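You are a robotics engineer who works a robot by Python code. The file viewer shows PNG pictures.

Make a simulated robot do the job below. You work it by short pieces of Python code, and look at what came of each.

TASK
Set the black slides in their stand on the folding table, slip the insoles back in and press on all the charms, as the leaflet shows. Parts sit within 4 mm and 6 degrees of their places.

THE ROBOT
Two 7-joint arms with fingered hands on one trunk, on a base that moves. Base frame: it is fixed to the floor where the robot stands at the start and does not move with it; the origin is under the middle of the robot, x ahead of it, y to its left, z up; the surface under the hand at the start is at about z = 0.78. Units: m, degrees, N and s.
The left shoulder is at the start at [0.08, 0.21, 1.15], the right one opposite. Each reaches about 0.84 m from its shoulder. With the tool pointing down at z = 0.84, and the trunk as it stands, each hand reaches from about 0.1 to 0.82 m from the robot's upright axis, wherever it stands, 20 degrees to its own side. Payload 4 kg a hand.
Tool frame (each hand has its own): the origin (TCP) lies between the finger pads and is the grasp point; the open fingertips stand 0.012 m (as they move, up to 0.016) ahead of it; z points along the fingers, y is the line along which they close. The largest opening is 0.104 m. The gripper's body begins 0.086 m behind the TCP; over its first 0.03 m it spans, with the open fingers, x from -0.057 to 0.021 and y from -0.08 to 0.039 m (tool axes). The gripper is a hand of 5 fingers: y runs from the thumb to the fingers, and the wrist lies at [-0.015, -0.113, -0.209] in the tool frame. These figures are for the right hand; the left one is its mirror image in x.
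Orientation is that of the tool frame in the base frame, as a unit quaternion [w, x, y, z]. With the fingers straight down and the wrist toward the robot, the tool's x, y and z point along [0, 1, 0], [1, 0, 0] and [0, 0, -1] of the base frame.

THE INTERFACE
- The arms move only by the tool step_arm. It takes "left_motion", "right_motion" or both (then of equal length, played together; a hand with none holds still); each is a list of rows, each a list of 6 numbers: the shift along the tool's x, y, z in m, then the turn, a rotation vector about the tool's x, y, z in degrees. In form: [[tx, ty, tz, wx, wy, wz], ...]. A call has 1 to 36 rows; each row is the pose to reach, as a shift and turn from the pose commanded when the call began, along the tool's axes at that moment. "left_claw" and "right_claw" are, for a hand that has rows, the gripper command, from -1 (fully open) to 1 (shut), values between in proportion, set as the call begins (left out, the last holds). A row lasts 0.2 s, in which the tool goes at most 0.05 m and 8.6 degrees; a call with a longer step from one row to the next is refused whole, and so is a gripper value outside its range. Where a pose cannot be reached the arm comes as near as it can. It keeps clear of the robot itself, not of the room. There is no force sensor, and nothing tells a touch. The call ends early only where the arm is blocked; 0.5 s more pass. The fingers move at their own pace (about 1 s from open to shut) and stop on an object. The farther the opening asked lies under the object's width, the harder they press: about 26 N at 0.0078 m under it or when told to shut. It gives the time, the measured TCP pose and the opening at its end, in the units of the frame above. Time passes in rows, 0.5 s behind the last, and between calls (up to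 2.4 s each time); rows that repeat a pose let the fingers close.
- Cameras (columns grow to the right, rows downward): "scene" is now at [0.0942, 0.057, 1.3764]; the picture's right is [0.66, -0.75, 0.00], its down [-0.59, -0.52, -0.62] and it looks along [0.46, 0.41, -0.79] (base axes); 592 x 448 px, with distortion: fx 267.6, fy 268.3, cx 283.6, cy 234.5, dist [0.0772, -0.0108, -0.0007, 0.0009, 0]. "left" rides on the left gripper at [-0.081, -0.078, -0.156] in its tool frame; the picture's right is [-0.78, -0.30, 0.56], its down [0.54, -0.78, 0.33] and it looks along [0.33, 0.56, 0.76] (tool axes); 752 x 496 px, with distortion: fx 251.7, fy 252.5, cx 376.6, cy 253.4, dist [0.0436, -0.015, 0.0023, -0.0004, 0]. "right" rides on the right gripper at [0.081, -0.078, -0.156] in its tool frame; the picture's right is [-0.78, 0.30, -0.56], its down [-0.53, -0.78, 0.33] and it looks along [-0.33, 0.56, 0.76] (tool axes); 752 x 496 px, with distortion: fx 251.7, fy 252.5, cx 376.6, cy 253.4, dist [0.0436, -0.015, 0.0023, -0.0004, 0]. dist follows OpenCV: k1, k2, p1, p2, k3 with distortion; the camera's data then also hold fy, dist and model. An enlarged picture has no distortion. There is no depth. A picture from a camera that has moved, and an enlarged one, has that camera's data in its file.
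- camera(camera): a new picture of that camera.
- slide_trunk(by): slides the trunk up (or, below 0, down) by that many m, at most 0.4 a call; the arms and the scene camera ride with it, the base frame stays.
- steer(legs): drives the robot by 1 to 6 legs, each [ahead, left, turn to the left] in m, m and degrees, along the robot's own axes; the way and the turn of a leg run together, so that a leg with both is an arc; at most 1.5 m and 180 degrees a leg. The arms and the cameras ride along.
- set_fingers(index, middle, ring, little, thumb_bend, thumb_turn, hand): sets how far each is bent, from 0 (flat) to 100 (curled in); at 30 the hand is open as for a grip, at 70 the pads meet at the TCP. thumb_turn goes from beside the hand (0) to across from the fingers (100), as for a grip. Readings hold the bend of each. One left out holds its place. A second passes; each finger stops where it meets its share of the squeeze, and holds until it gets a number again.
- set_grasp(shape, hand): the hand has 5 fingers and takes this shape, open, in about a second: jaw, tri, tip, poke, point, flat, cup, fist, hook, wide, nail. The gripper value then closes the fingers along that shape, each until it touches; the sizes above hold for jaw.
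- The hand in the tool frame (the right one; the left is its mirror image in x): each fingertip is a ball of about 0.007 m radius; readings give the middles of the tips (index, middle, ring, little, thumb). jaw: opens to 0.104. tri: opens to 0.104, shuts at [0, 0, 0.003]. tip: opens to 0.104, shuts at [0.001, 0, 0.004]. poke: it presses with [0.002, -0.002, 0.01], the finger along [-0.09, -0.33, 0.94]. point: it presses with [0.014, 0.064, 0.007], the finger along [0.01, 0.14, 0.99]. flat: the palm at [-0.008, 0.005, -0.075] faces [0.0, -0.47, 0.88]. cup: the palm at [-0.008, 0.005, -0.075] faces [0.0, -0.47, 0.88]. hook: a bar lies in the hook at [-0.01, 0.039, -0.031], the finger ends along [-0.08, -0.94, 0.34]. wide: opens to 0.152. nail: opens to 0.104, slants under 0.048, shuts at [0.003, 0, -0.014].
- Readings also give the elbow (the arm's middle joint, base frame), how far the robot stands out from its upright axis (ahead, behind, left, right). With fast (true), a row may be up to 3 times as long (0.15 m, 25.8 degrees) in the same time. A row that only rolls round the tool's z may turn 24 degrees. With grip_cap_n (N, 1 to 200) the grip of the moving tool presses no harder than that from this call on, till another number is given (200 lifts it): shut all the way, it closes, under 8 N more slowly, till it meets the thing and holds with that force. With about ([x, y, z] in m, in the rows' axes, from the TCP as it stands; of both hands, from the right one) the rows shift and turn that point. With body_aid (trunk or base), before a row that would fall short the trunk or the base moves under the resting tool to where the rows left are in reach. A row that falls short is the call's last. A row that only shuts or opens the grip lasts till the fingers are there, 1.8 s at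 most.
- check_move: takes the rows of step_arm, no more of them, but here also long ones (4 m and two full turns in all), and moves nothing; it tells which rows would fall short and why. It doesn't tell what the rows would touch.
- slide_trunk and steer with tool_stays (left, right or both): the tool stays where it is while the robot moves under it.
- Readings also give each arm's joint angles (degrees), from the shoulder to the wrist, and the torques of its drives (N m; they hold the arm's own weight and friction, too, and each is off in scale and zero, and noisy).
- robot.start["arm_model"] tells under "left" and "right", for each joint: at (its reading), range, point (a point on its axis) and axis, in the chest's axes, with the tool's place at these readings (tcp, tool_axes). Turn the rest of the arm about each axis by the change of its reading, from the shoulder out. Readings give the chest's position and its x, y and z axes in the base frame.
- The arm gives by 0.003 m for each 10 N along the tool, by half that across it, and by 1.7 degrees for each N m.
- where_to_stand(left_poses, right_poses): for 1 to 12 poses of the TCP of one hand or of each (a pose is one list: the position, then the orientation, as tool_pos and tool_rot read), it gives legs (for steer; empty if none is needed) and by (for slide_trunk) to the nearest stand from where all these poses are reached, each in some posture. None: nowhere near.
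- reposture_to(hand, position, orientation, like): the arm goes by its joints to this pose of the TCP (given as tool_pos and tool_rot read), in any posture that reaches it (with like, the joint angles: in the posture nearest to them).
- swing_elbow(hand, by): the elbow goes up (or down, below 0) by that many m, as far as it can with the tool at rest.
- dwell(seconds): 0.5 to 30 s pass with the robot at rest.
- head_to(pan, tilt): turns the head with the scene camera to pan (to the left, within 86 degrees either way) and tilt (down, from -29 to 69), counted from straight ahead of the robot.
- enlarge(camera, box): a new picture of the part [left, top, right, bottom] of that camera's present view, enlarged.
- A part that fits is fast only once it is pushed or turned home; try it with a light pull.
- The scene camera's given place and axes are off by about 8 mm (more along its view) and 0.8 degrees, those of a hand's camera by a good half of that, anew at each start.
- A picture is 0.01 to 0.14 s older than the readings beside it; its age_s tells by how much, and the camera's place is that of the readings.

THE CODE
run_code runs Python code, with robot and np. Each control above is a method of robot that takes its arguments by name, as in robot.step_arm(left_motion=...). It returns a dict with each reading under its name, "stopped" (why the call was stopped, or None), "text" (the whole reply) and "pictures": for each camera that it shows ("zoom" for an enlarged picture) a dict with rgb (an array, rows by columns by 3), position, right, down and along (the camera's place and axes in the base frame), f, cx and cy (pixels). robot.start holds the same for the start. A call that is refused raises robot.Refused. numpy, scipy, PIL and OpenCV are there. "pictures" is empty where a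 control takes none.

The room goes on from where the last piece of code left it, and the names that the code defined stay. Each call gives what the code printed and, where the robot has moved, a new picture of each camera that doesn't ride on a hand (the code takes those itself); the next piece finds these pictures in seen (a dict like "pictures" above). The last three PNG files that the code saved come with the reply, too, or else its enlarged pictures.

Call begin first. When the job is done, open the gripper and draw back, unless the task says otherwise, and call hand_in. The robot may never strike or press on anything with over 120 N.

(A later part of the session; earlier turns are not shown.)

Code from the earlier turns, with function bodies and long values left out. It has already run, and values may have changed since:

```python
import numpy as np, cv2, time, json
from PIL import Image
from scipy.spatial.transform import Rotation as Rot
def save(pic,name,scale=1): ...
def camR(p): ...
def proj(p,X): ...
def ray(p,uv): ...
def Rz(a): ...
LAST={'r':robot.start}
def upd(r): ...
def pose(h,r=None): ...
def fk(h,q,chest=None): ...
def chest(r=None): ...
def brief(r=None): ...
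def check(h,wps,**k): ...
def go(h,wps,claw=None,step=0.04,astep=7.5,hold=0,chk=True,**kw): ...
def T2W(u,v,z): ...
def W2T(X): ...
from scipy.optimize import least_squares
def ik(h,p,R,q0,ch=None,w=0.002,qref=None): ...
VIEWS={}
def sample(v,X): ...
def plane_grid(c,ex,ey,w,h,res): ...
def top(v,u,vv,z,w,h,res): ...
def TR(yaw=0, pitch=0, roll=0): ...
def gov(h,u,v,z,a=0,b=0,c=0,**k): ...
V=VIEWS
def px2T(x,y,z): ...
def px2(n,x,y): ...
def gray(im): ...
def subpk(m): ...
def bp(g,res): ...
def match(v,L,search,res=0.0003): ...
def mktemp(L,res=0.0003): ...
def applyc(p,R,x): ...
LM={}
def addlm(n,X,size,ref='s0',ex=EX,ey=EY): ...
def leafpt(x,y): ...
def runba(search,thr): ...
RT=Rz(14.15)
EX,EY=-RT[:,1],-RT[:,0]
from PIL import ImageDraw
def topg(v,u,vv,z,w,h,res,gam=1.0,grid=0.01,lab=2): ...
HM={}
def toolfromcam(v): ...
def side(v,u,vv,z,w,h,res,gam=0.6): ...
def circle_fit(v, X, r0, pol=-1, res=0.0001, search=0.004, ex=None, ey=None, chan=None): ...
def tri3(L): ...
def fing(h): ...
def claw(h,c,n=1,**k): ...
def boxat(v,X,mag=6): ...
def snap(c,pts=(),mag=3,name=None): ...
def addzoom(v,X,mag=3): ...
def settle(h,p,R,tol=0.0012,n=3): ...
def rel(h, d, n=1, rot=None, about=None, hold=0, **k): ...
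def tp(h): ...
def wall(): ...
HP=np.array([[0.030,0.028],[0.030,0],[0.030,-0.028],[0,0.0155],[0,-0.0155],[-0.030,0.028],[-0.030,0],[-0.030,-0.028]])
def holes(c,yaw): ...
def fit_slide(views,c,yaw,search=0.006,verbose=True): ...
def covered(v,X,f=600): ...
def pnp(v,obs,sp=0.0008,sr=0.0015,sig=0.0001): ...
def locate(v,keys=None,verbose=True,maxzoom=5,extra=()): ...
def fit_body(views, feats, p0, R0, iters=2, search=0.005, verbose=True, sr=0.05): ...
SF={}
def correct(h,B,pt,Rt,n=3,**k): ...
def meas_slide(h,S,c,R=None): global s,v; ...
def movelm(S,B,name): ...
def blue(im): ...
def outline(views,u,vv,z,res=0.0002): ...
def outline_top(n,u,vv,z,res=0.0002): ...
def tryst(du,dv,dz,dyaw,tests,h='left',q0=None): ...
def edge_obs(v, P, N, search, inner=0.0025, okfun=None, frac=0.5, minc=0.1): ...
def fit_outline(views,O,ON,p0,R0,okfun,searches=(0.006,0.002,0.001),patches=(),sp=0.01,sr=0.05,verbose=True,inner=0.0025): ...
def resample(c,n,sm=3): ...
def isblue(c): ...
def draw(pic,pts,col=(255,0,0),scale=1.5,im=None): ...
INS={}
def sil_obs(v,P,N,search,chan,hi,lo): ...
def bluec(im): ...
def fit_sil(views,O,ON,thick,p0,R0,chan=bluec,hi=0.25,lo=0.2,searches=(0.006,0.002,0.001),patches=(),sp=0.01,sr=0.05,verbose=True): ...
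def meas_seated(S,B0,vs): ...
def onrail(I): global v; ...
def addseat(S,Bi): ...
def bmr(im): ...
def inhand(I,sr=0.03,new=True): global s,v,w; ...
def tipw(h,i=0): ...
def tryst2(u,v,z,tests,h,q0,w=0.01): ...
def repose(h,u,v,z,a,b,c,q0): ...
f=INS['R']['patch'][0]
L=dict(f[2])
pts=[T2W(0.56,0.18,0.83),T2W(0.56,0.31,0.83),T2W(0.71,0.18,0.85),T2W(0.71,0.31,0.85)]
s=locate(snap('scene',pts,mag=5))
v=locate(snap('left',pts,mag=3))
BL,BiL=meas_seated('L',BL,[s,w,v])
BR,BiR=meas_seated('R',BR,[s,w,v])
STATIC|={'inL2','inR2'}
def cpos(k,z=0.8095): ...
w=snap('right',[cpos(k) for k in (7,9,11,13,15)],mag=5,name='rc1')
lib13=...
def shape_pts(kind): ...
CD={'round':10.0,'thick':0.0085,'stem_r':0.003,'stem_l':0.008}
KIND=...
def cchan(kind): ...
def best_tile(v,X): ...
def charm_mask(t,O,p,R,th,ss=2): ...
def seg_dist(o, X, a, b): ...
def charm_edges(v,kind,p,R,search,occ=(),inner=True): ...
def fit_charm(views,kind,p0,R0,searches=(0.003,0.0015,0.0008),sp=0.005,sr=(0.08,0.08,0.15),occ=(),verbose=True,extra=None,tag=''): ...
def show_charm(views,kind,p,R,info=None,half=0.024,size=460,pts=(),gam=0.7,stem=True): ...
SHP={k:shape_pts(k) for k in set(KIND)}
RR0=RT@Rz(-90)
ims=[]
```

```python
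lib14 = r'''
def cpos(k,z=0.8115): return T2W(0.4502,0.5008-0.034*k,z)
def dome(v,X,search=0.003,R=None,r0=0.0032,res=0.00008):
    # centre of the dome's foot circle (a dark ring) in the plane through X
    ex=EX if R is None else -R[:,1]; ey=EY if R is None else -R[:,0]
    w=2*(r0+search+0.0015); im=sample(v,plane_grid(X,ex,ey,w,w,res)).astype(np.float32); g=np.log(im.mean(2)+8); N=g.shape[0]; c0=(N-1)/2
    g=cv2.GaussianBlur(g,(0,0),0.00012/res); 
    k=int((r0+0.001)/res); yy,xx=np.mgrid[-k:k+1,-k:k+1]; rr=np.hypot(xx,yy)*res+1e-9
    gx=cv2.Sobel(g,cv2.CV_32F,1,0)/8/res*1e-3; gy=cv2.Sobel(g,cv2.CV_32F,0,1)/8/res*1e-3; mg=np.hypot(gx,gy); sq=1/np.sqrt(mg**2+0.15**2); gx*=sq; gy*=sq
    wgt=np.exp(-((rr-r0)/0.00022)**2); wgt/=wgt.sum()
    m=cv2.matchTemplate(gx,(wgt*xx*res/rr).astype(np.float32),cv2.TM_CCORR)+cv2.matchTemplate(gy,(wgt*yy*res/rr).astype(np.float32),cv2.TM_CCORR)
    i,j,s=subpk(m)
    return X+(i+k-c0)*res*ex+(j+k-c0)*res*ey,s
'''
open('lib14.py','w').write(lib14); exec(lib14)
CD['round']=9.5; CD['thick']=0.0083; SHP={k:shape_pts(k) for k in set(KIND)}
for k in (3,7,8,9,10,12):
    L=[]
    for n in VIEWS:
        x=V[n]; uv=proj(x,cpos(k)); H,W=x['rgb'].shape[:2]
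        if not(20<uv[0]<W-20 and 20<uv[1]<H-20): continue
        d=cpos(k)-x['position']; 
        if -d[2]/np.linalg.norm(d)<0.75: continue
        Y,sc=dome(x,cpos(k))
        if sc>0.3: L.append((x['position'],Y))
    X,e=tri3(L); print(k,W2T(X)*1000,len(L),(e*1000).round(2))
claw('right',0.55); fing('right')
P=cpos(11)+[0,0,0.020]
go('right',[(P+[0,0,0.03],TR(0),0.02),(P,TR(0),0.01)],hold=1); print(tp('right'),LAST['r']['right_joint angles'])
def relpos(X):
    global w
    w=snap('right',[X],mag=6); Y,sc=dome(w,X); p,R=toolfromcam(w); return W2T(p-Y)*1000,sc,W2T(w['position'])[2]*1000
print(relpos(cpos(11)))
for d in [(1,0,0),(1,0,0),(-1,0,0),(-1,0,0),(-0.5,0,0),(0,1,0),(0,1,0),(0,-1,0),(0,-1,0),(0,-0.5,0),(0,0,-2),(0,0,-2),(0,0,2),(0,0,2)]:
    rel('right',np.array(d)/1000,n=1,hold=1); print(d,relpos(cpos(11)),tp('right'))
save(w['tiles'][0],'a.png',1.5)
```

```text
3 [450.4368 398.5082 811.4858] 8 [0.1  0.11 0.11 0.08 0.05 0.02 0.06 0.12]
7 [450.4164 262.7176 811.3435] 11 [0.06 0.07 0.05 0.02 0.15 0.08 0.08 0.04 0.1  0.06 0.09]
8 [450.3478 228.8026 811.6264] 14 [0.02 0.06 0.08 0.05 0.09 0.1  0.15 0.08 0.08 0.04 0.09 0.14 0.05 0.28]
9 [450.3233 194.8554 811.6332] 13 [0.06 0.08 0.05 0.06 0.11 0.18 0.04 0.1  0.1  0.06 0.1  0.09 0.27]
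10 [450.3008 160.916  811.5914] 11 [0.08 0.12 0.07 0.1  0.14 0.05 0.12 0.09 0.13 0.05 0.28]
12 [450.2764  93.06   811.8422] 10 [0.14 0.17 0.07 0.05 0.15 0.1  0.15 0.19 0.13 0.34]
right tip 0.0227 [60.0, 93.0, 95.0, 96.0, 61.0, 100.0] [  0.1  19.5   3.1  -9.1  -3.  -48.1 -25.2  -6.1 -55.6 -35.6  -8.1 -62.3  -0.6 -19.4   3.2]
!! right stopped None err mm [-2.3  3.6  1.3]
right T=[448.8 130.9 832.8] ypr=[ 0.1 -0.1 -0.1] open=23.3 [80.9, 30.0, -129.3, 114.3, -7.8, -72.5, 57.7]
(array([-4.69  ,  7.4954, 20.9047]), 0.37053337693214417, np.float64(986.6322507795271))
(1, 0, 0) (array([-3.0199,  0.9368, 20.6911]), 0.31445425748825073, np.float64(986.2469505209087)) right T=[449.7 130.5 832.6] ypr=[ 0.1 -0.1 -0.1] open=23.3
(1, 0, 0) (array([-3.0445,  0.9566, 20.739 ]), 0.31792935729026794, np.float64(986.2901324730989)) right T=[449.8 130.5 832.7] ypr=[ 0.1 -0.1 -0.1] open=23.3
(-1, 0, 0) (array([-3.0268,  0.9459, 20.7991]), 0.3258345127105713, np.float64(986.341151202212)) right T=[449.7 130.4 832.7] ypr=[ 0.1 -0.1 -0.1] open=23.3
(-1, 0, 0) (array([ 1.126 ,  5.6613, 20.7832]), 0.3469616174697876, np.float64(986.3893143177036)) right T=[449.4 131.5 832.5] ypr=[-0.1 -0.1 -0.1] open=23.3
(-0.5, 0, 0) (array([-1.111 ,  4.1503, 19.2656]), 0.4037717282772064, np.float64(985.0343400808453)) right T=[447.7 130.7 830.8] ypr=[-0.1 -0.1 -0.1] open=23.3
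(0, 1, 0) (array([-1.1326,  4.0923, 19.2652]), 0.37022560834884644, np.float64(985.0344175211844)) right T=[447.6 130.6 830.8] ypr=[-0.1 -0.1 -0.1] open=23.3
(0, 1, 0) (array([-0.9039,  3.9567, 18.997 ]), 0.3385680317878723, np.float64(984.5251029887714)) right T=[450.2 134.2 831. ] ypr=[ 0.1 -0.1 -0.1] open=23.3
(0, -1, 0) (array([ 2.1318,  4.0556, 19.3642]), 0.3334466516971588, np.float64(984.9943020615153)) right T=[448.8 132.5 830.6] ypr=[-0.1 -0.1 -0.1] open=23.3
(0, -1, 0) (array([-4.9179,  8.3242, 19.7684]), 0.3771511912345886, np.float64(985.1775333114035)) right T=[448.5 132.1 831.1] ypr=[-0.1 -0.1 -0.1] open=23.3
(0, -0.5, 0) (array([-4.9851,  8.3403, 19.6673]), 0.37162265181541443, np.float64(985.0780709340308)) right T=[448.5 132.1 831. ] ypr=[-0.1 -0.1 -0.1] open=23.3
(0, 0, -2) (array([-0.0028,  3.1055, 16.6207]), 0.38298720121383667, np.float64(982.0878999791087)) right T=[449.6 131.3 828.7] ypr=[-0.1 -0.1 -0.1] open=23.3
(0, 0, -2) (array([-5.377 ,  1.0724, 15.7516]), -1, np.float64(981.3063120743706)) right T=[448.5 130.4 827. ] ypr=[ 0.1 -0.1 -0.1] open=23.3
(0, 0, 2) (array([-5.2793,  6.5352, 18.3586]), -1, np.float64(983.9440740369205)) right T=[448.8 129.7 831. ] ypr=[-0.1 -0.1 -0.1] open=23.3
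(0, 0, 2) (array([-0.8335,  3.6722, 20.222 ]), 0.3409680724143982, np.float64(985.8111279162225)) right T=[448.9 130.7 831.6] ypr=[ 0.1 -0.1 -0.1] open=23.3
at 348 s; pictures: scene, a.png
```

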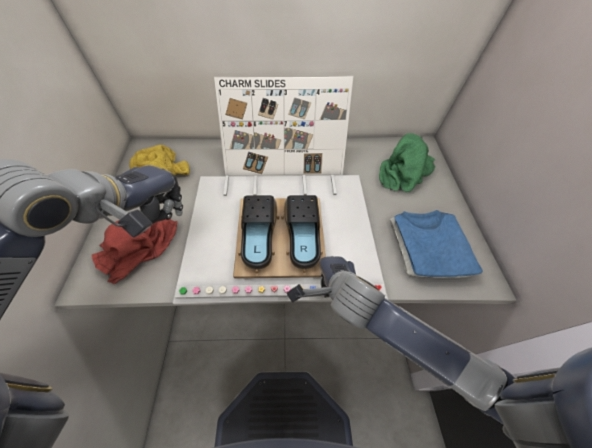

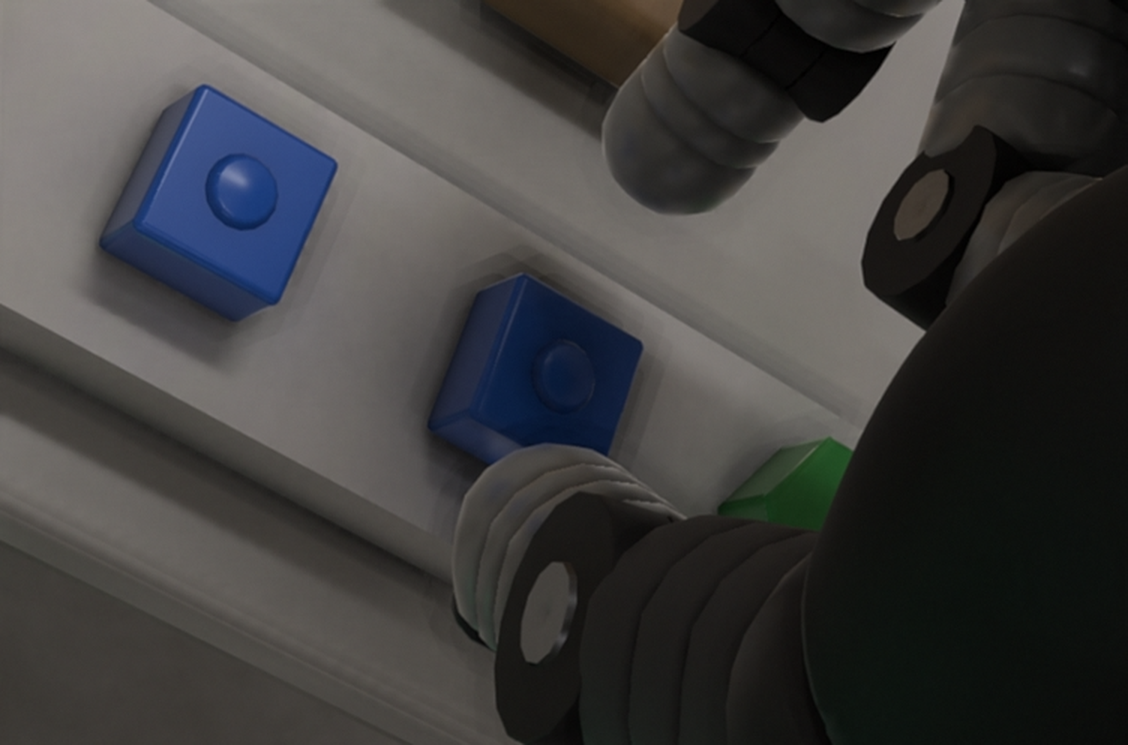

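```python
def cpos(k,z=0.8116): return T2W(0.45035,0.50045-0.03396*k,z)
def locate_domes(v,ks,sr=0.0005):
    obs=[]
    for k in ks:
        if not covered(v,cpos(k),1000): addzoom(v,cpos(k),5)
        Y,sc=dome(v,cpos(k),search=0.002)
        if sc>0.4: c=camR(v).T@(Y-v['position']); obs.append((cpos(k),c/np.linalg.norm(c)))
    dp,dr,e=pnp(v,obs,sr=sr,sp=0.002); return len(obs),e.max()
def relpos():
    global w
    w=snap('right'); n,e=locate_domes(w,[10,9,8,7]); p,R=toolfromcam(w); return W2T(p-cpos(11))*1000,n,round(e,2)
prev=relpos(); print(prev)
for d in [(1,0,0),(1,0,0),(1,0,0),(-1,0,0),(-1,0,0),(-1,0,0),(-0.5,0,0),(0,-1,0),(0,-1,0),(0,-1,0),(0,1,0),(0,1,0),(0,1,0),(0,-2,0),(0,0,-2),(0,0,-2),(0,0,2),(0,0,2)]:
    rel('right',np.array(d)/1000,n=1,hold=1); cur=relpos(); print(d,(cur[0]-prev[0]).round(2),cur,tp('right')); prev=cur
save(w['tiles'][0],'a.png',1)
```

```text
(array([-1.3357,  4.092 , 20.5803]), 4, np.float64(0.05))
(1, 0, 0) [ 0.8   0.79 -0.23] (array([-0.5325,  4.8829, 20.3471]), 4, np.float64(0.04)) right T=[449.5 130.6 831.7] ypr=[ 0.1 -0.1 -0.1] open=23.3
(1, 0, 0) [ 0.92 -0.55 -0.38] (array([ 0.388 ,  4.3364, 19.9667]), 4, np.float64(0.07)) right T=[451.4 130.3 830.8] ypr=[ 0.1 -0.1 -0.1] open=23.3
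(1, 0, 0) [ 1.22 -0.24  0.29] (array([ 1.6046,  4.0985, 20.2564]), 4, np.float64(0.11)) right T=[452.7 130.8 831.4] ypr=[ 0.1 -0.1 -0.1] open=23.3
(-1, 0, 0) [-0.14  0.16 -0.5 ] (array([ 1.4667,  4.2577, 19.7607]), 4, np.float64(0.11)) right T=[452.6 131.  830.9] ypr=[-0.1 -0.1 -0.1] open=23.3
(-1, 0, 0) [-1.29 -0.35  0.4 ] (array([ 0.1757,  3.9082, 20.157 ]), 4, np.float64(0.02)) right T=[451.1 130.4 832.1] ypr=[-0.1 -0.1 -0.1] open=23.3
(-1, 0, 0) [-1.09 -0.92  0.41] (array([-0.9122,  2.9864, 20.567 ]), 4, np.float64(0.03)) right T=[448.6 130.4 832.1] ypr=[-0.1 -0.1 -0.1] open=23.3
(-0.5, 0, 0) [-0.06  0.37 -0.13] (array([-0.9681,  3.353 , 20.4324]), 4, np.float64(0.02)) right T=[448.6 130.7 832.1] ypr=[ 0.1 -0.1 -0.1] open=23.3
(0, -1, 0) [-0.17 -0.88 -0.46] (array([-1.1352,  2.4747, 19.977 ]), 4, np.float64(0.07)) right T=[448.8 128.5 831. ] ypr=[-0.1 -0.1 -0.1] open=23.3
(0, -1, 0) [-0.03 -0.78  0.56] (array([-1.1603,  1.6909, 20.5392]), 4, np.float64(0.03)) right T=[449.1 127.6 831.9] ypr=[-0.1 -0.1 -0.1] open=23.3
(0, -1, 0) [-0.    0.04 -0.02] (array([-1.163 ,  1.7281, 20.5233]), 4, np.float64(0.03)) right T=[449.1 127.7 831.9] ypr=[-0.1 -0.1 -0.1] open=23.3
(0, 1, 0) [-0.01  0.05 -0.02] (array([-1.1759,  1.7781, 20.5067]), 4, np.float64(0.03)) right T=[449.1 127.7 831.9] ypr=[-0.1 -0.1 -0.1] open=23.3
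(0, 1, 0) [-0.08  1.57 -0.68] (array([-1.258,  3.35 , 19.828]), 4, np.float64(0.04)) right T=[449.1 129.3 830.9] ypr=[ 0.1 -0.1 -0.1] open=23.3
(0, 1, 0) [-0.    0.23 -0.43] (array([-1.2611,  3.5806, 19.3954]), 4, np.float64(0.04)) right T=[449.1 129.5 830.5] ypr=[-0.1 -0.1 -0.1] open=23.3
(0, -2, 0) [-0.1  -1.62  0.56] (array([-1.3562,  1.9632, 19.9517]), 4, np.float64(0.02)) right T=[448.5 128.9 831.1] ypr=[-0.1 -0.1 -0.1] open=23.3
(0, 0, -2) [-0.01  0.41 -2.61] (array([-1.3682,  2.3737, 17.3426]), 4, np.float64(0.03)) right T=[448.9 129.8 829.5] ypr=[ 0.1 -0.1 -0.1] open=23.3
(0, 0, -2) [-0.3   0.17 -2.17] (array([-1.6723,  2.5481, 15.1726]), 4, np.float64(0.02)) right T=[448.2 128.3 826.4] ypr=[ 0.1 -0.1 -0.1] open=23.3
(0, 0, 2) [-0.08 -0.56  1.6 ] (array([-1.7559,  1.9858, 16.7742]), 4, np.float64(0.03)) right T=[448.7 129.2 828.3] ypr=[-0.1 -0.1 -0.1] open=23.3
(0, 0, 2) [-0.13  0.17  2.66] (array([-1.8817,  2.1515, 19.4385]), 4, np.float64(0.03)) right T=[449.  127.7 830.1] ypr=[-0.1 -0.1 -0.1] open=23.3
at 358 s; pictures: scene, a.png
```

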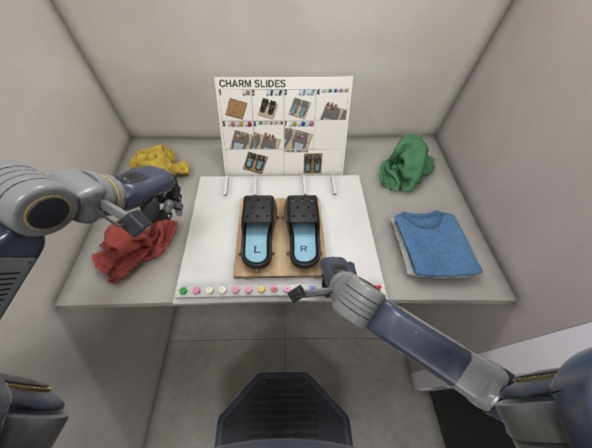

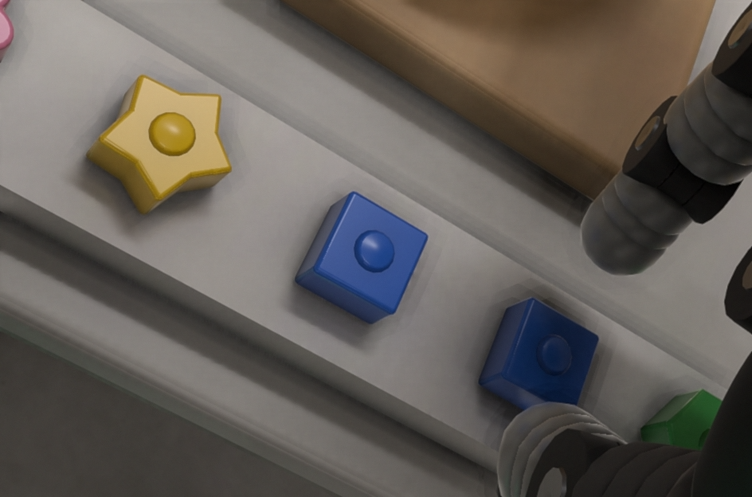

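```python
cur=relpos()[0]
rel('right',(np.array([0,0.2,9])-cur)/1000,n=3,hold=1); cur=relpos()[0]; print(cur)
rel('right',(np.array([0,0.2,2.2])-cur)/1000,n=3,hold=1); cur=relpos()[0]; print(cur,tp('right')); fing('right')
addzoom(w,cpos(11),6); save(w['tiles'][-1],'a.png',1.2)
claw('right',1,n=2,grip_cap_n=8); print(tp('right')); fing('right')
cur=relpos()[0]; print(cur)
addzoom(w,cpos(11),6); save(w['tiles'][-1],'b.png',1.2)
```

```text
[ 0.9863 -0.2968  8.5533]
[ 0.2918 -0.5413  2.6271] right T=[450.  124.6 813.2] ypr=[-0.1 -0.1 -0.1] open=23.3
right tip 0.0233 [60.0, 93.0, 95.0, 96.0, 60.0, 100.0] [  0.1  19.5   3.1  -9.1  -3.  -48.1 -25.2  -6.1 -55.6 -35.6  -8.1 -62.3  -0.6 -19.4   3.2]
right T=[450.5 124.5 813.7] ypr=[-0.1 -0.  -0.2] open=9.7
right tip 0.0097 [65.0, 97.0, 99.0, 100.0, 65.0, 100.0] [  1.3  12.    4.   -9.3  -3.5 -52.2 -24.5  -7.1 -60.3 -36.4  -8.3 -67.3   0.2 -12.4   2. ]
[ 0.7153 -0.5974  3.3324]
at 361 s; pictures: scene, a.png, b.png
```

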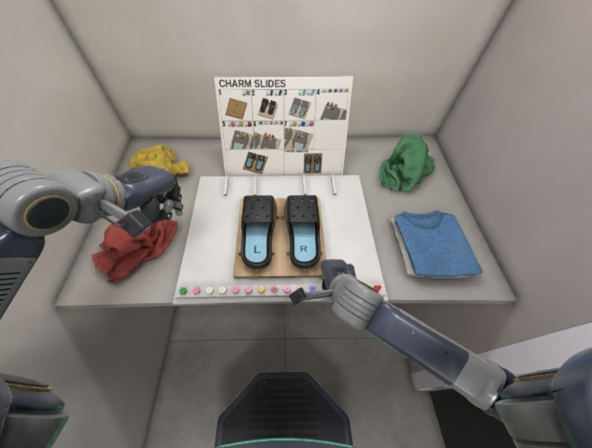

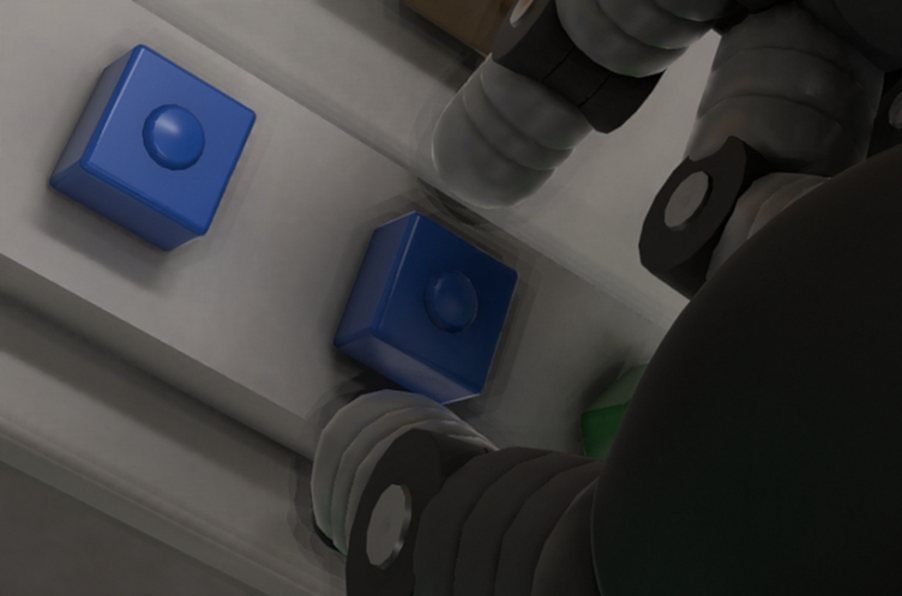

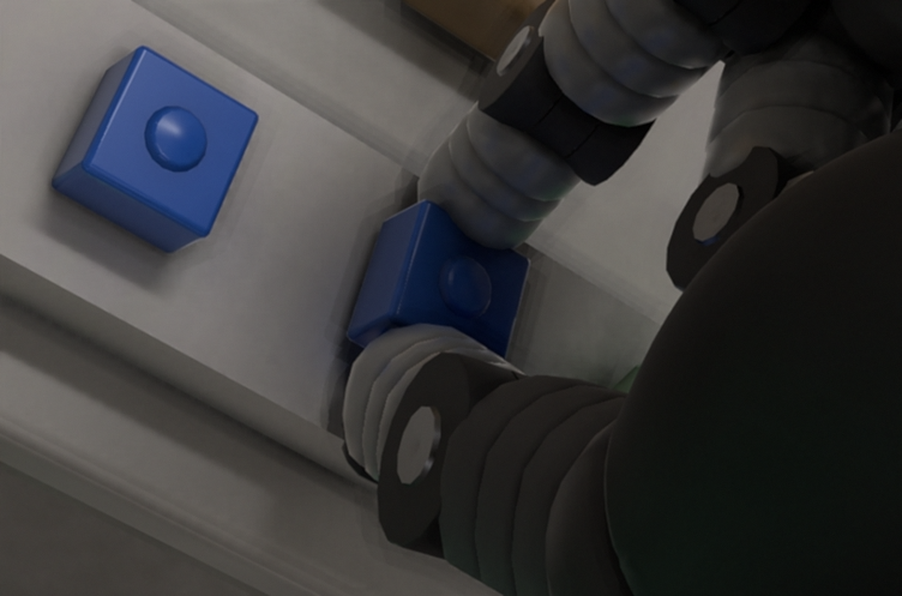

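```python
print(check('left',[(T2W(0.50,0.42,0.95),TR(-90,20)),(T2W(0.50,0.37,0.885),TR(-90,25))]))
go('left',[(T2W(0.50,0.42,0.95),TR(-90,20),0.03),(T2W(0.50,0.37,0.885),TR(-90,25),0.02)],hold=1); print(tp('left'),wall(),LAST['r']['left_joint angles'])
v=snap('left',[cpos(11)],mag=6); print(W2T(v['position'])); locate_domes(v,[9,7,5,4])
save(v,'a.png',1.5)
save(show_charm([v,w],'square',cpos(11),RR0,half=0.028,size=700),'b.png')
```

```text
every row is in reach
left fingertips at the last pose, as now bent (base frame): [[0.392, 0.479, 0.883], [0.396, 0.505, 0.927], [0.41, 0.516, 0.934], [0.42, 0.524, 0.938], [0.382, 0.499, 0.922]]
left T=[500.6 372.  885.7] ypr=[-90.   24.7   0.3] open=0.2 (0.121, 0.156) [65.5, 40.1, -80.9, 79.5, 101.1, -78.9, -86.9]
[0.4199 0.5105 0.9958]
at 365 s; pictures: scene, a.png, b.png
```

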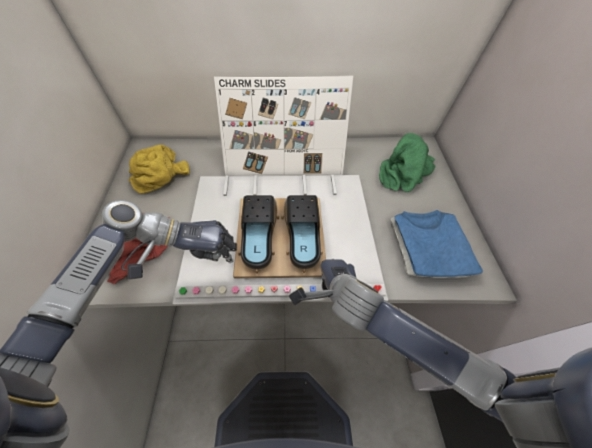

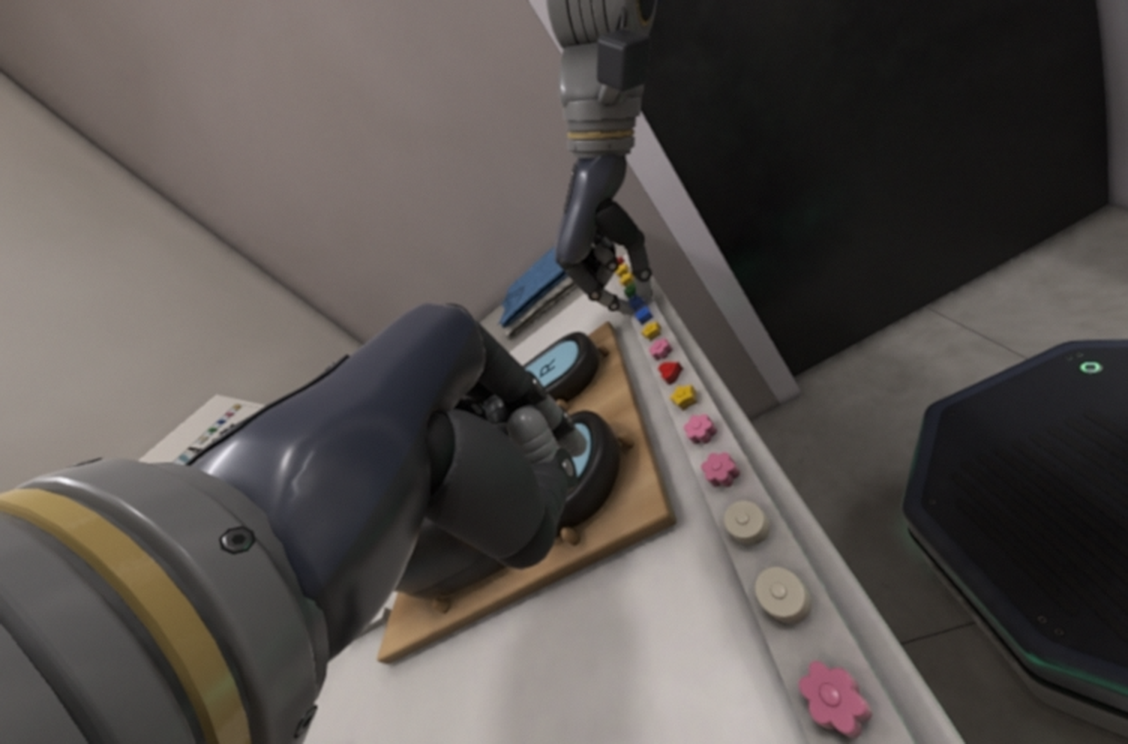

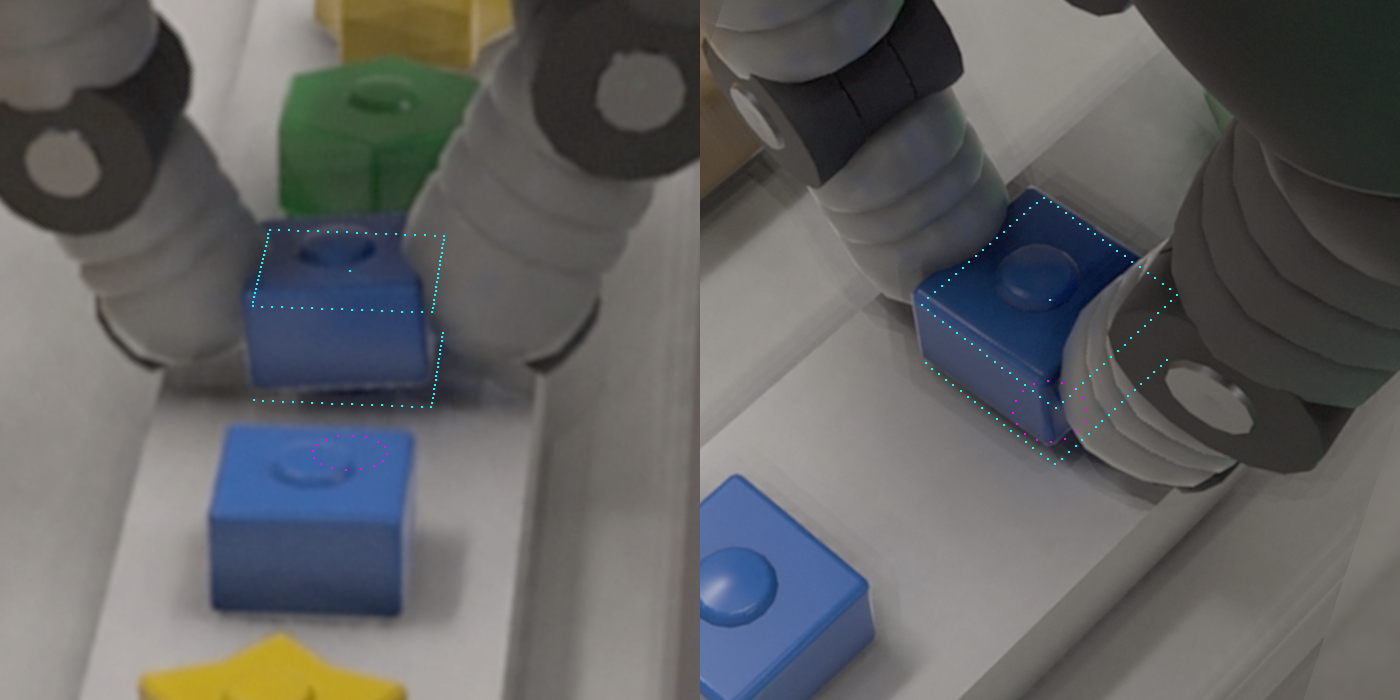

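```python
rel('right',[0,0,0.016],n=4); print(tp('right'))
rel('right',[0,0,0.075],n=5,hold=1); print(tp('right')); fing('right')
p,R=pose('right'); c=p+[0,0,-0.002]
v=snap('left',[c],mag=6); locate_domes(v,[9,7,5,4]); w=snap('right',[c],mag=6); locate_domes(w,[10,9,8,7])
s=snap('scene',[c],mag=6)
def fingers_occ(h,v=None):
    p,R=pose(h) if v is None else toolfromcam(v); F=np.array(LAST['r'][h+'_fingertips'])
    return [(p+R@F[0],p+R@(F[0]+[0,0.012,-0.016]),0.008),(p+R@F[4],p+R@(F[4]+[0,-0.012,-0.016]),0.008),(p+R@(F[4]+[0,-0.012,-0.016]),p+R@(F[4]+[0,-0.008,-0.04]),0.010)]
pc,Rc,info=fit_charm([v,w],'square',c,RR0,occ=fingers_occ('right',w))
save(show_charm([v,w],'square',pc,Rc,info,half=0.022,size=700),'a.png')
addzoom(w,cpos(11),6); save(w['tiles'][-1],'b.png')
```

```text
right T=[449.3 126.7 831.2] ypr=[ 0.1 -0.1 -0.1] open=10.1
right T=[449.9 127.  905.1] ypr=[ 0.1 -0.1 -0.1] open=10.1
right tip 0.0101 [66.0, 100.0, 100.0, 100.0, 65.0, 100.0] [  0.9  10.8   4.2  -8.1  -2.4 -58.8 -25.8  -4.8 -65.2 -37.1  -5.9 -70.6   0.2 -12.4   2. ]
 square T= [449.94 128.05 902.89] ypr [-87.4   2.7  -2.9] n [36, 40] med 0.09 inl 0.89
at 367 s; pictures: scene, a.png, b.png
```

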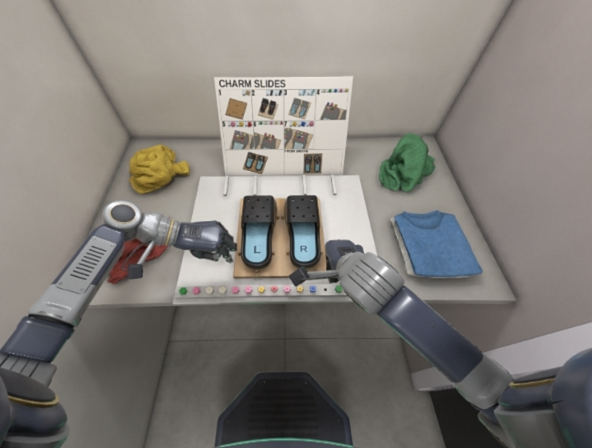

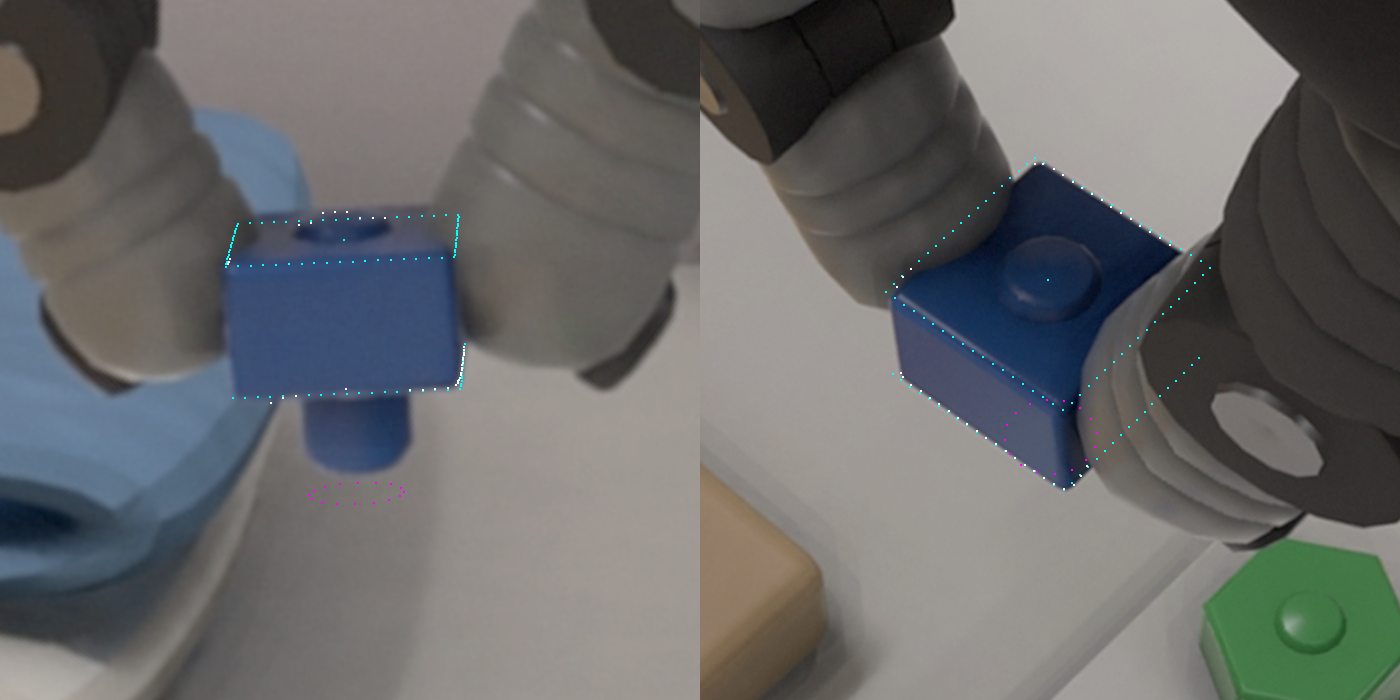

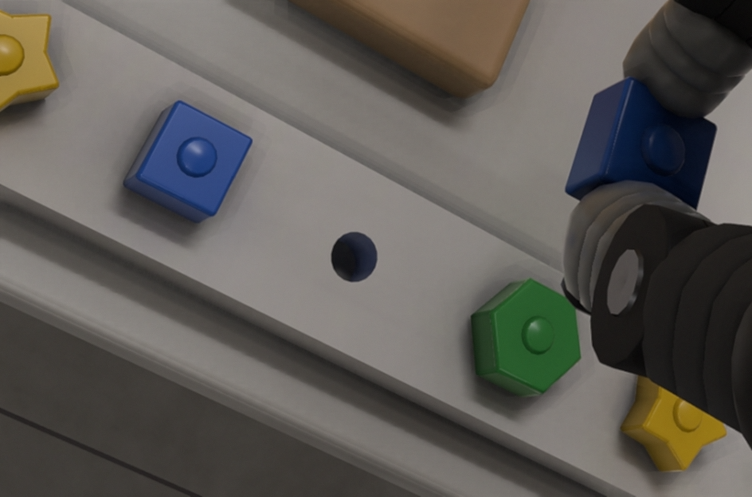

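```python
CD['stem_r']=0.00335; CD['stem_l']=0.006
p,R=toolfromcam(w); HOLD=dict(kind='square',p=R.T@(pc-p),R=R.T@Rc); print(HOLD)
rel('right',[0,0,0.03],n=2); rel('left',[0,0.05,0.05],n=3)
upd(robot.steer(legs=[[0.04,0,0]])); upd(robot.slide_trunk(by=-0.02)); brief()
for t in [(0.70,0.50,0.86,-85,22),(0.68,0.49,0.86,-80,22)]:
    qq,e=ik('left',T2W(*t[:3]),TR(*t[3:]),LAST['r']['left_joint angles'],w=0.01); print(t,qq.round(0),round(e,1),W2T(fk('left',qq,chest())[2][[3,5]]).round(3).ravel(),W2T(T2W(*t[:3])+TR(*t[3:])@HM['left'][0]))
print(check('left',[(T2W(0.68,0.49,0.93),TR(-80,22)),(T2W(0.68,0.49,0.86),TR(-80,22))]))
```

```text
{'kind': 'square', 'p': array([ 0.0004, -0.0002,  0.0021]), 'R': array([[-0.9978,  0.049 , -0.0443],
       [ 0.0467,  0.9975,  0.0523],
       [ 0.0468,  0.0501, -0.9976]])}
t=372.1 stopped=None base=[0.0562, 0.2606, 13.9] chestz=1.238 out=[0.484, 0.27, 0.484, 0.399]
 left p=[0.4202, 0.5396, 0.9165] q=[0.212, 0.969, 0.121, 0.029] open=0.0002 J=[69.0, 46.2, -77.2, 81.9, 106.1, -85.7, -84.1] el=[0.0856, 0.6978, 1.0273]
 right p=[0.4431, 0.2445, 0.9152] q=[0.0, 0.615, 0.788, -0.001] open=0.0109 J=[69.0, 22.3, -105.5, 127.9, -2.8, -93.1, 42.1] el=[0.2326, -0.0327, 0.9634]
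(0.7, 0.5, 0.86, -85, 22) [  27.   67.  -65.    3.  118.  -94. -118.] 0.2 [0.433 0.588 1.114 0.699 0.684 1.012] [0.6094 0.6252 0.9767]
(0.68, 0.49, 0.86, -80, 22) [  42.   59.  -67.   32.  114.  -83. -103.] 0.0 [0.372 0.633 1.077 0.663 0.673 1.011] [0.5788 0.6068 0.9767]
every row is in reach
left fingertips at the last pose, as now bent (base frame): [[0.539, 0.638, 0.857], [0.54, 0.663, 0.902], [0.552, 0.676, 0.909], [0.561, 0.684, 0.914], [0.527, 0.654, 0.896]]
at 372 s; pictures: scene
```

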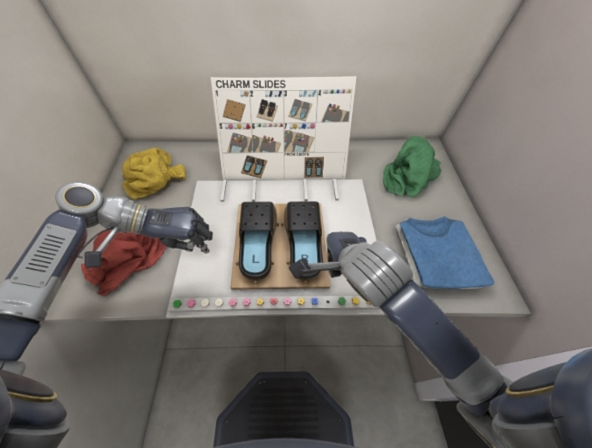

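```python
lib15 = r'''
def charm_mask(t,O,p,R,th,ss=2):
    a=proj(t,O@R.T+p); b=proj(t,(O-[0,0,th])@R.T+p); H,W=t['rgb'].shape[:2]; M=np.zeros((H*ss,W*ss),np.uint8)
    f=lambda x:np.round(((x+0.5)*ss-0.5)*16).astype(np.int32)
    cv2.fillPoly(M,[f(a)],1,shift=4); cv2.fillPoly(M,[f(b)],1,shift=4)
    for i in range(len(O)):
        j=(i+1)%len(O); cv2.fillConvexPoly(M,f(np.array([a[i],a[j],b[j],b[i]])),1,shift=4)
    return M,f
def charm_edges(v,kind,p,R,search,occ=(),zmin=None):
    O,ON=SHP[kind]; th=CD['thick']; t=best_tile(v,p); o=v['position']; M,ff=charm_mask(t,O,p,R,th); img=t['rgb'].astype(np.float32)
    ob=R.T@(o-p); fc=((ob-O)*ON).sum(1); facing=fc>0; Z=np.array([0,0,1.])
    Pb=[O-np.outer(facing,[0,0,th])]; Tb=[np.cross(Z,ON)]; Ob=[np.where(facing[:,None],-Z,ON)]
    e=np.cross(Z,ob); e/=np.linalg.norm(e)
    for sg in (1,-1):
        i=np.argmax(sg*(O@e)); zz=np.linspace(0.001,th-0.001,6); Pb.append(O[i]-np.outer(zz,Z)); Tb.append(np.tile(Z,(6,1))); Ob.append(np.tile(sg*e,(6,1)))
    r,L,ch=CD['stem_r'],CD['stem_l'],0.0011; a=np.linspace(0,2*np.pi,20,endpoint=False); ring=np.c_[np.cos(a),np.sin(a),0*a]
    S=np.vstack([ring*r-Z*th,ring*r-Z*(th+L-ch),ring*(r-ch)-Z*(th+L)]); cv2.fillConvexPoly(M,cv2.convexHull(ff(proj(t,S@R.T+p))),1,shift=4)
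    a=np.linspace(0,2*np.pi,24,endpoint=False); rg=np.c_[np.cos(a),np.sin(a),0*a]
    cv2.fillConvexPoly(M,cv2.convexHull(ff(proj(t,np.vstack([rg*0.0032,rg*0.002+Z*0.0009,[Z*0.0013]])@R.T+p))),1,shift=4)
    nh=sum(len(x) for x in Pb)
    for sg in (1,-1):
        zz=np.linspace(th+0.0008,th+L-ch-0.0002,9); Pb.append(sg*e*r-np.outer(zz,Z)); Tb.append(np.tile(Z,(9,1))); Ob.append(np.tile(sg*e,(9,1)))
    m=ring@ob>0
    for rr,zz in ((r-ch,th+L),(r,th+L-ch)):
        Pb.append(ring[m]*rr-Z*zz); Tb.append(np.cross(Z,ring[m])); Ob.append(np.tile(-Z,(m.sum(),1)))
    Pb,Tb,Ob=map(np.vstack,(Pb,Tb,Ob)); P=Pb@R.T+p; rows=[]
    uv=proj(t,P); tg=proj(t,P+Tb@R.T*1e-4)-uv; tl=np.linalg.norm(tg,axis=1); tg/=tl[:,None]+1e-12; n2=np.c_[tg[:,1],-tg[:,0]]
    ref=proj(t,P+Ob@R.T*1e-4)-uv; n2*=np.sign((n2*ref).sum(1))[:,None]
    ppm=t['f']/((p-o)@camR(v)[:,2])/1000; H,W=img.shape[:2]
    ok=tl>0.045*ppm
    for dd in (max(0.25*ppm,1.2),0.8*ppm):
        q=np.round((uv+n2*dd+0.5)*2-0.5).astype(int); ins=(q[:,0]>0)&(q[:,0]<2*W)&(q[:,1]>0)&(q[:,1]<2*H); ok&=ins; ok[ins]&=M[q[ins,1],q[ins,0]]==0
    for a,b,r_ in occ: ok&=seg_dist(o,P,a,b)>r_
    if zmin is not None: ok[nh:]&=P[nh:,2]>zmin+0.0004
    s=np.arange(-(search*1000+0.9),search*1000+0.9,0.08)*ppm; G=uv[:,None]+n2[:,None]*s[None,:,None]
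    im=np.mean([cv2.remap(img,(G[...,0]+k*tg[:,None,0]).astype(np.float32),(G[...,1]+k*tg[:,None,1]).astype(np.float32),cv2.INTER_LINEAR) for k in (-1,0,1)],0)
    im=cv2.GaussianBlur(im,(7,1),1.2); c=np.clip(cchan(kind)(im),-0.3,1.2); k=8; D=c[:,:-2*k]-c[:,2*k:]
    for i in np.nonzero(ok)[0]:
        d=D[i]*(c[i,:-2*k]>0.36)*(c[i,2*k:]<0.4); j=np.argmax(d)
        if d[j]<0.27: continue
        seg=im[i,j:j+2*k+1]; dv=seg[-1]-seg[0]; y=(seg-seg[0])@dv/(dv@dv+1e-6); m=np.nonzero(y>0.5)[0]
        if len(m)==0 or m[0]==0: continue
        m=m[0]; e_=uv[i]+n2[i]*(s[j+m-1]+(s[1]-s[0])*(0.5-y[m-1])/(y[m]-y[m-1]))
        nn=np.cross(ray(t,e_),ray(t,e_+tg[i])); rows.append((Pb[i],nn/np.linalg.norm(nn),o,e_))
    return rows
def fit_charm(views,kind,p0,R0,searches=(0.003,0.0015,0.0008),sp=0.005,sr=(0.08,0.08,0.15),occ=(),verbose=True,zmin=None,tag=''):
    p,R=np.array(p0),np.array(R0); sr=np.array(sr,float)*np.ones(3)
    if kind=='round': sr[2]=1e-3
    for search in searches:
        rs=[charm_edges(v,kind,p,R,search,occ,zmin) for v in views]; rows=sum(rs,[])
        if len(rows)<8: print('fit_charm: too few edges'); return p0,R0,dict(n=[len(r) for r in rs],inl=0,rs=rs)
        A=np.array([r[0] for r in rows]); Nn=np.array([r[1] for r in rows]); Oo=np.array([r[2] for r in rows])
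        def g(x):
            pp,RR=applyc(p0,R0,x); return np.r_[((A@RR.T+pp-Oo)*Nn).sum(1)/0.0002,(R0@x[:3])/sp,x[3:]/sr]
        x0=np.r_[R0.T@(p-p0),Rot.from_matrix(R0.T@R).as_rotvec()]; sc=[1e-3]*3+[0.05]*3; n=len(rows)
        def rob(fs):
            def h(x):
                r=g(x); r[:n]=np.sign(r[:n])*fs*np.sqrt(np.log1p((r[:n]/fs)**2)); return r
            return h
        s=least_squares(rob(max(2,search/0.0005)),x0,x_scale=sc); s=least_squares(rob(1.2),s.x,x_scale=sc); p,R=applyc(p0,R0,s.x)
    e=np.abs(g(s.x)[:n])*0.2; info=dict(n=[len(r) for r in rs],inl=float((e<0.3).mean()),rs=rs,nstem=int((A[:,2]<-CD['thick']-1e-4).sum()))
    if verbose: print(tag,kind,'T=',(W2T(p)*1000).round(2),'yaw %.1f'%cyaw(R),'tilt(u,v)',np.degrees(W2T(R[:,2])[:2]).round(1),'n',info['n'],'stem',info['nstem'],'med %.2f inl %.2f'%(np.median(e),info['inl']))
    return p,R,info
def cyaw(R):
    x=W2T(R[:,0]); return np.degrees(np.arctan2(x[1],x[0]))
SLD={'L':BL,'R':BR}; PLACED={}
def hole(S,i): return SLD[S][0]+SLD[S][1]@np.r_[HP[i],0]
def locate_strap(v,S,sr=0.0007,sp=0.0015,verbose=False,skip=()):
    obs=[];tags=[]
    for S_ in (S,'R' if S=='L' else 'L'):
        for i in range(8):
            if (S_,i) in skip: continue
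            X=hole(S_,i)
            if not covered(v,X,900): continue
            if (S_,i) in PLACED:
                X=PLACED[(S_,i)]['p']; d=X-v['position']
                if -d[2]/np.linalg.norm(d)<0.65: continue
                Y,sc=dome(v,X,search=0.002)
                if sc<0.5: continue
            else:
                Y,r,sc,inl=circle_fit(v,X,0.00366,search=0.003,res=0.00015)
                if not(sc>0.6 and inl>0.55 and abs(r-0.00366)<0.0004): continue
            c=camR(v).T@(Y-v['position']); obs.append((X,c/np.linalg.norm(c))); tags.append(S_+str(i))
    if not obs: print('locate_strap: nothing seen by',v['cam']); return 0
    dp,dr,e=pnp(v,obs,sr=sr,sp=sp)
    if verbose: print('  loc',v['cam'],tags,dp.round(2),'emax %.2f'%e.max())
    return len(obs)
'''
open('lib15.py','w').write(lib15); exec(lib15)
go('left',[(T2W(0.68,0.49,0.93),TR(-80,22),0.03),(T2W(0.68,0.49,0.86),TR(-80,22),0.02)],hold=1); print(tp('left'),wall(),LAST['r']['left_joint angles'])
v=snap('left',[BL[0],BR[0]],mag=5); locate(v); s=locate(snap('scene',[BL[0],BR[0],T2W(0.56,0.25,0.83)],mag=6))
for S in 'LR':
    SLD[S]=fit_body([s,v],SF[S][:8],SLD[S][0],SLD[S][1],sr=0.001)
save(v,'a.png',1.5); save(v['tiles'][0],'b.png',1.5)
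```

```text
!! left stopped None err mm [ 1.8 -1.4 -3.3]
left T=[681.4 488.2 856.7] ypr=[-80.   22.1  -0.1] open=0.2 (0.099, 0.204) [42.4, 57.5, -64.1, 34.3, 111.0, -83.7, -102.2]
locate left 13 ['inL2', 'inR2'] dp [-1.55 -0.   -0.24] dr [ 0.   -0.12 -0.08] emax 0.18
locate scene 19 ['inL2'] dp [-0.04  0.35  0.32] dr [-0.    0.03  0.05] emax 0.25
body T= [669.5  309.27 876.21] ypr [-0.    0.01 -0.08] ['s1', 's3', 's4', 's5', 's6', 's7', 'l0', 'l1', 'l3', 'l4', 'l5', 'l6', 'l7'] emax 0.12
body T= [669.43 179.14 875.09] ypr [-0.2   0.05 -0.04] ['s3', 's4', 's5', 's6', 's7'] emax 0.02
at 375 s; pictures: scene, a.png, b.png
```

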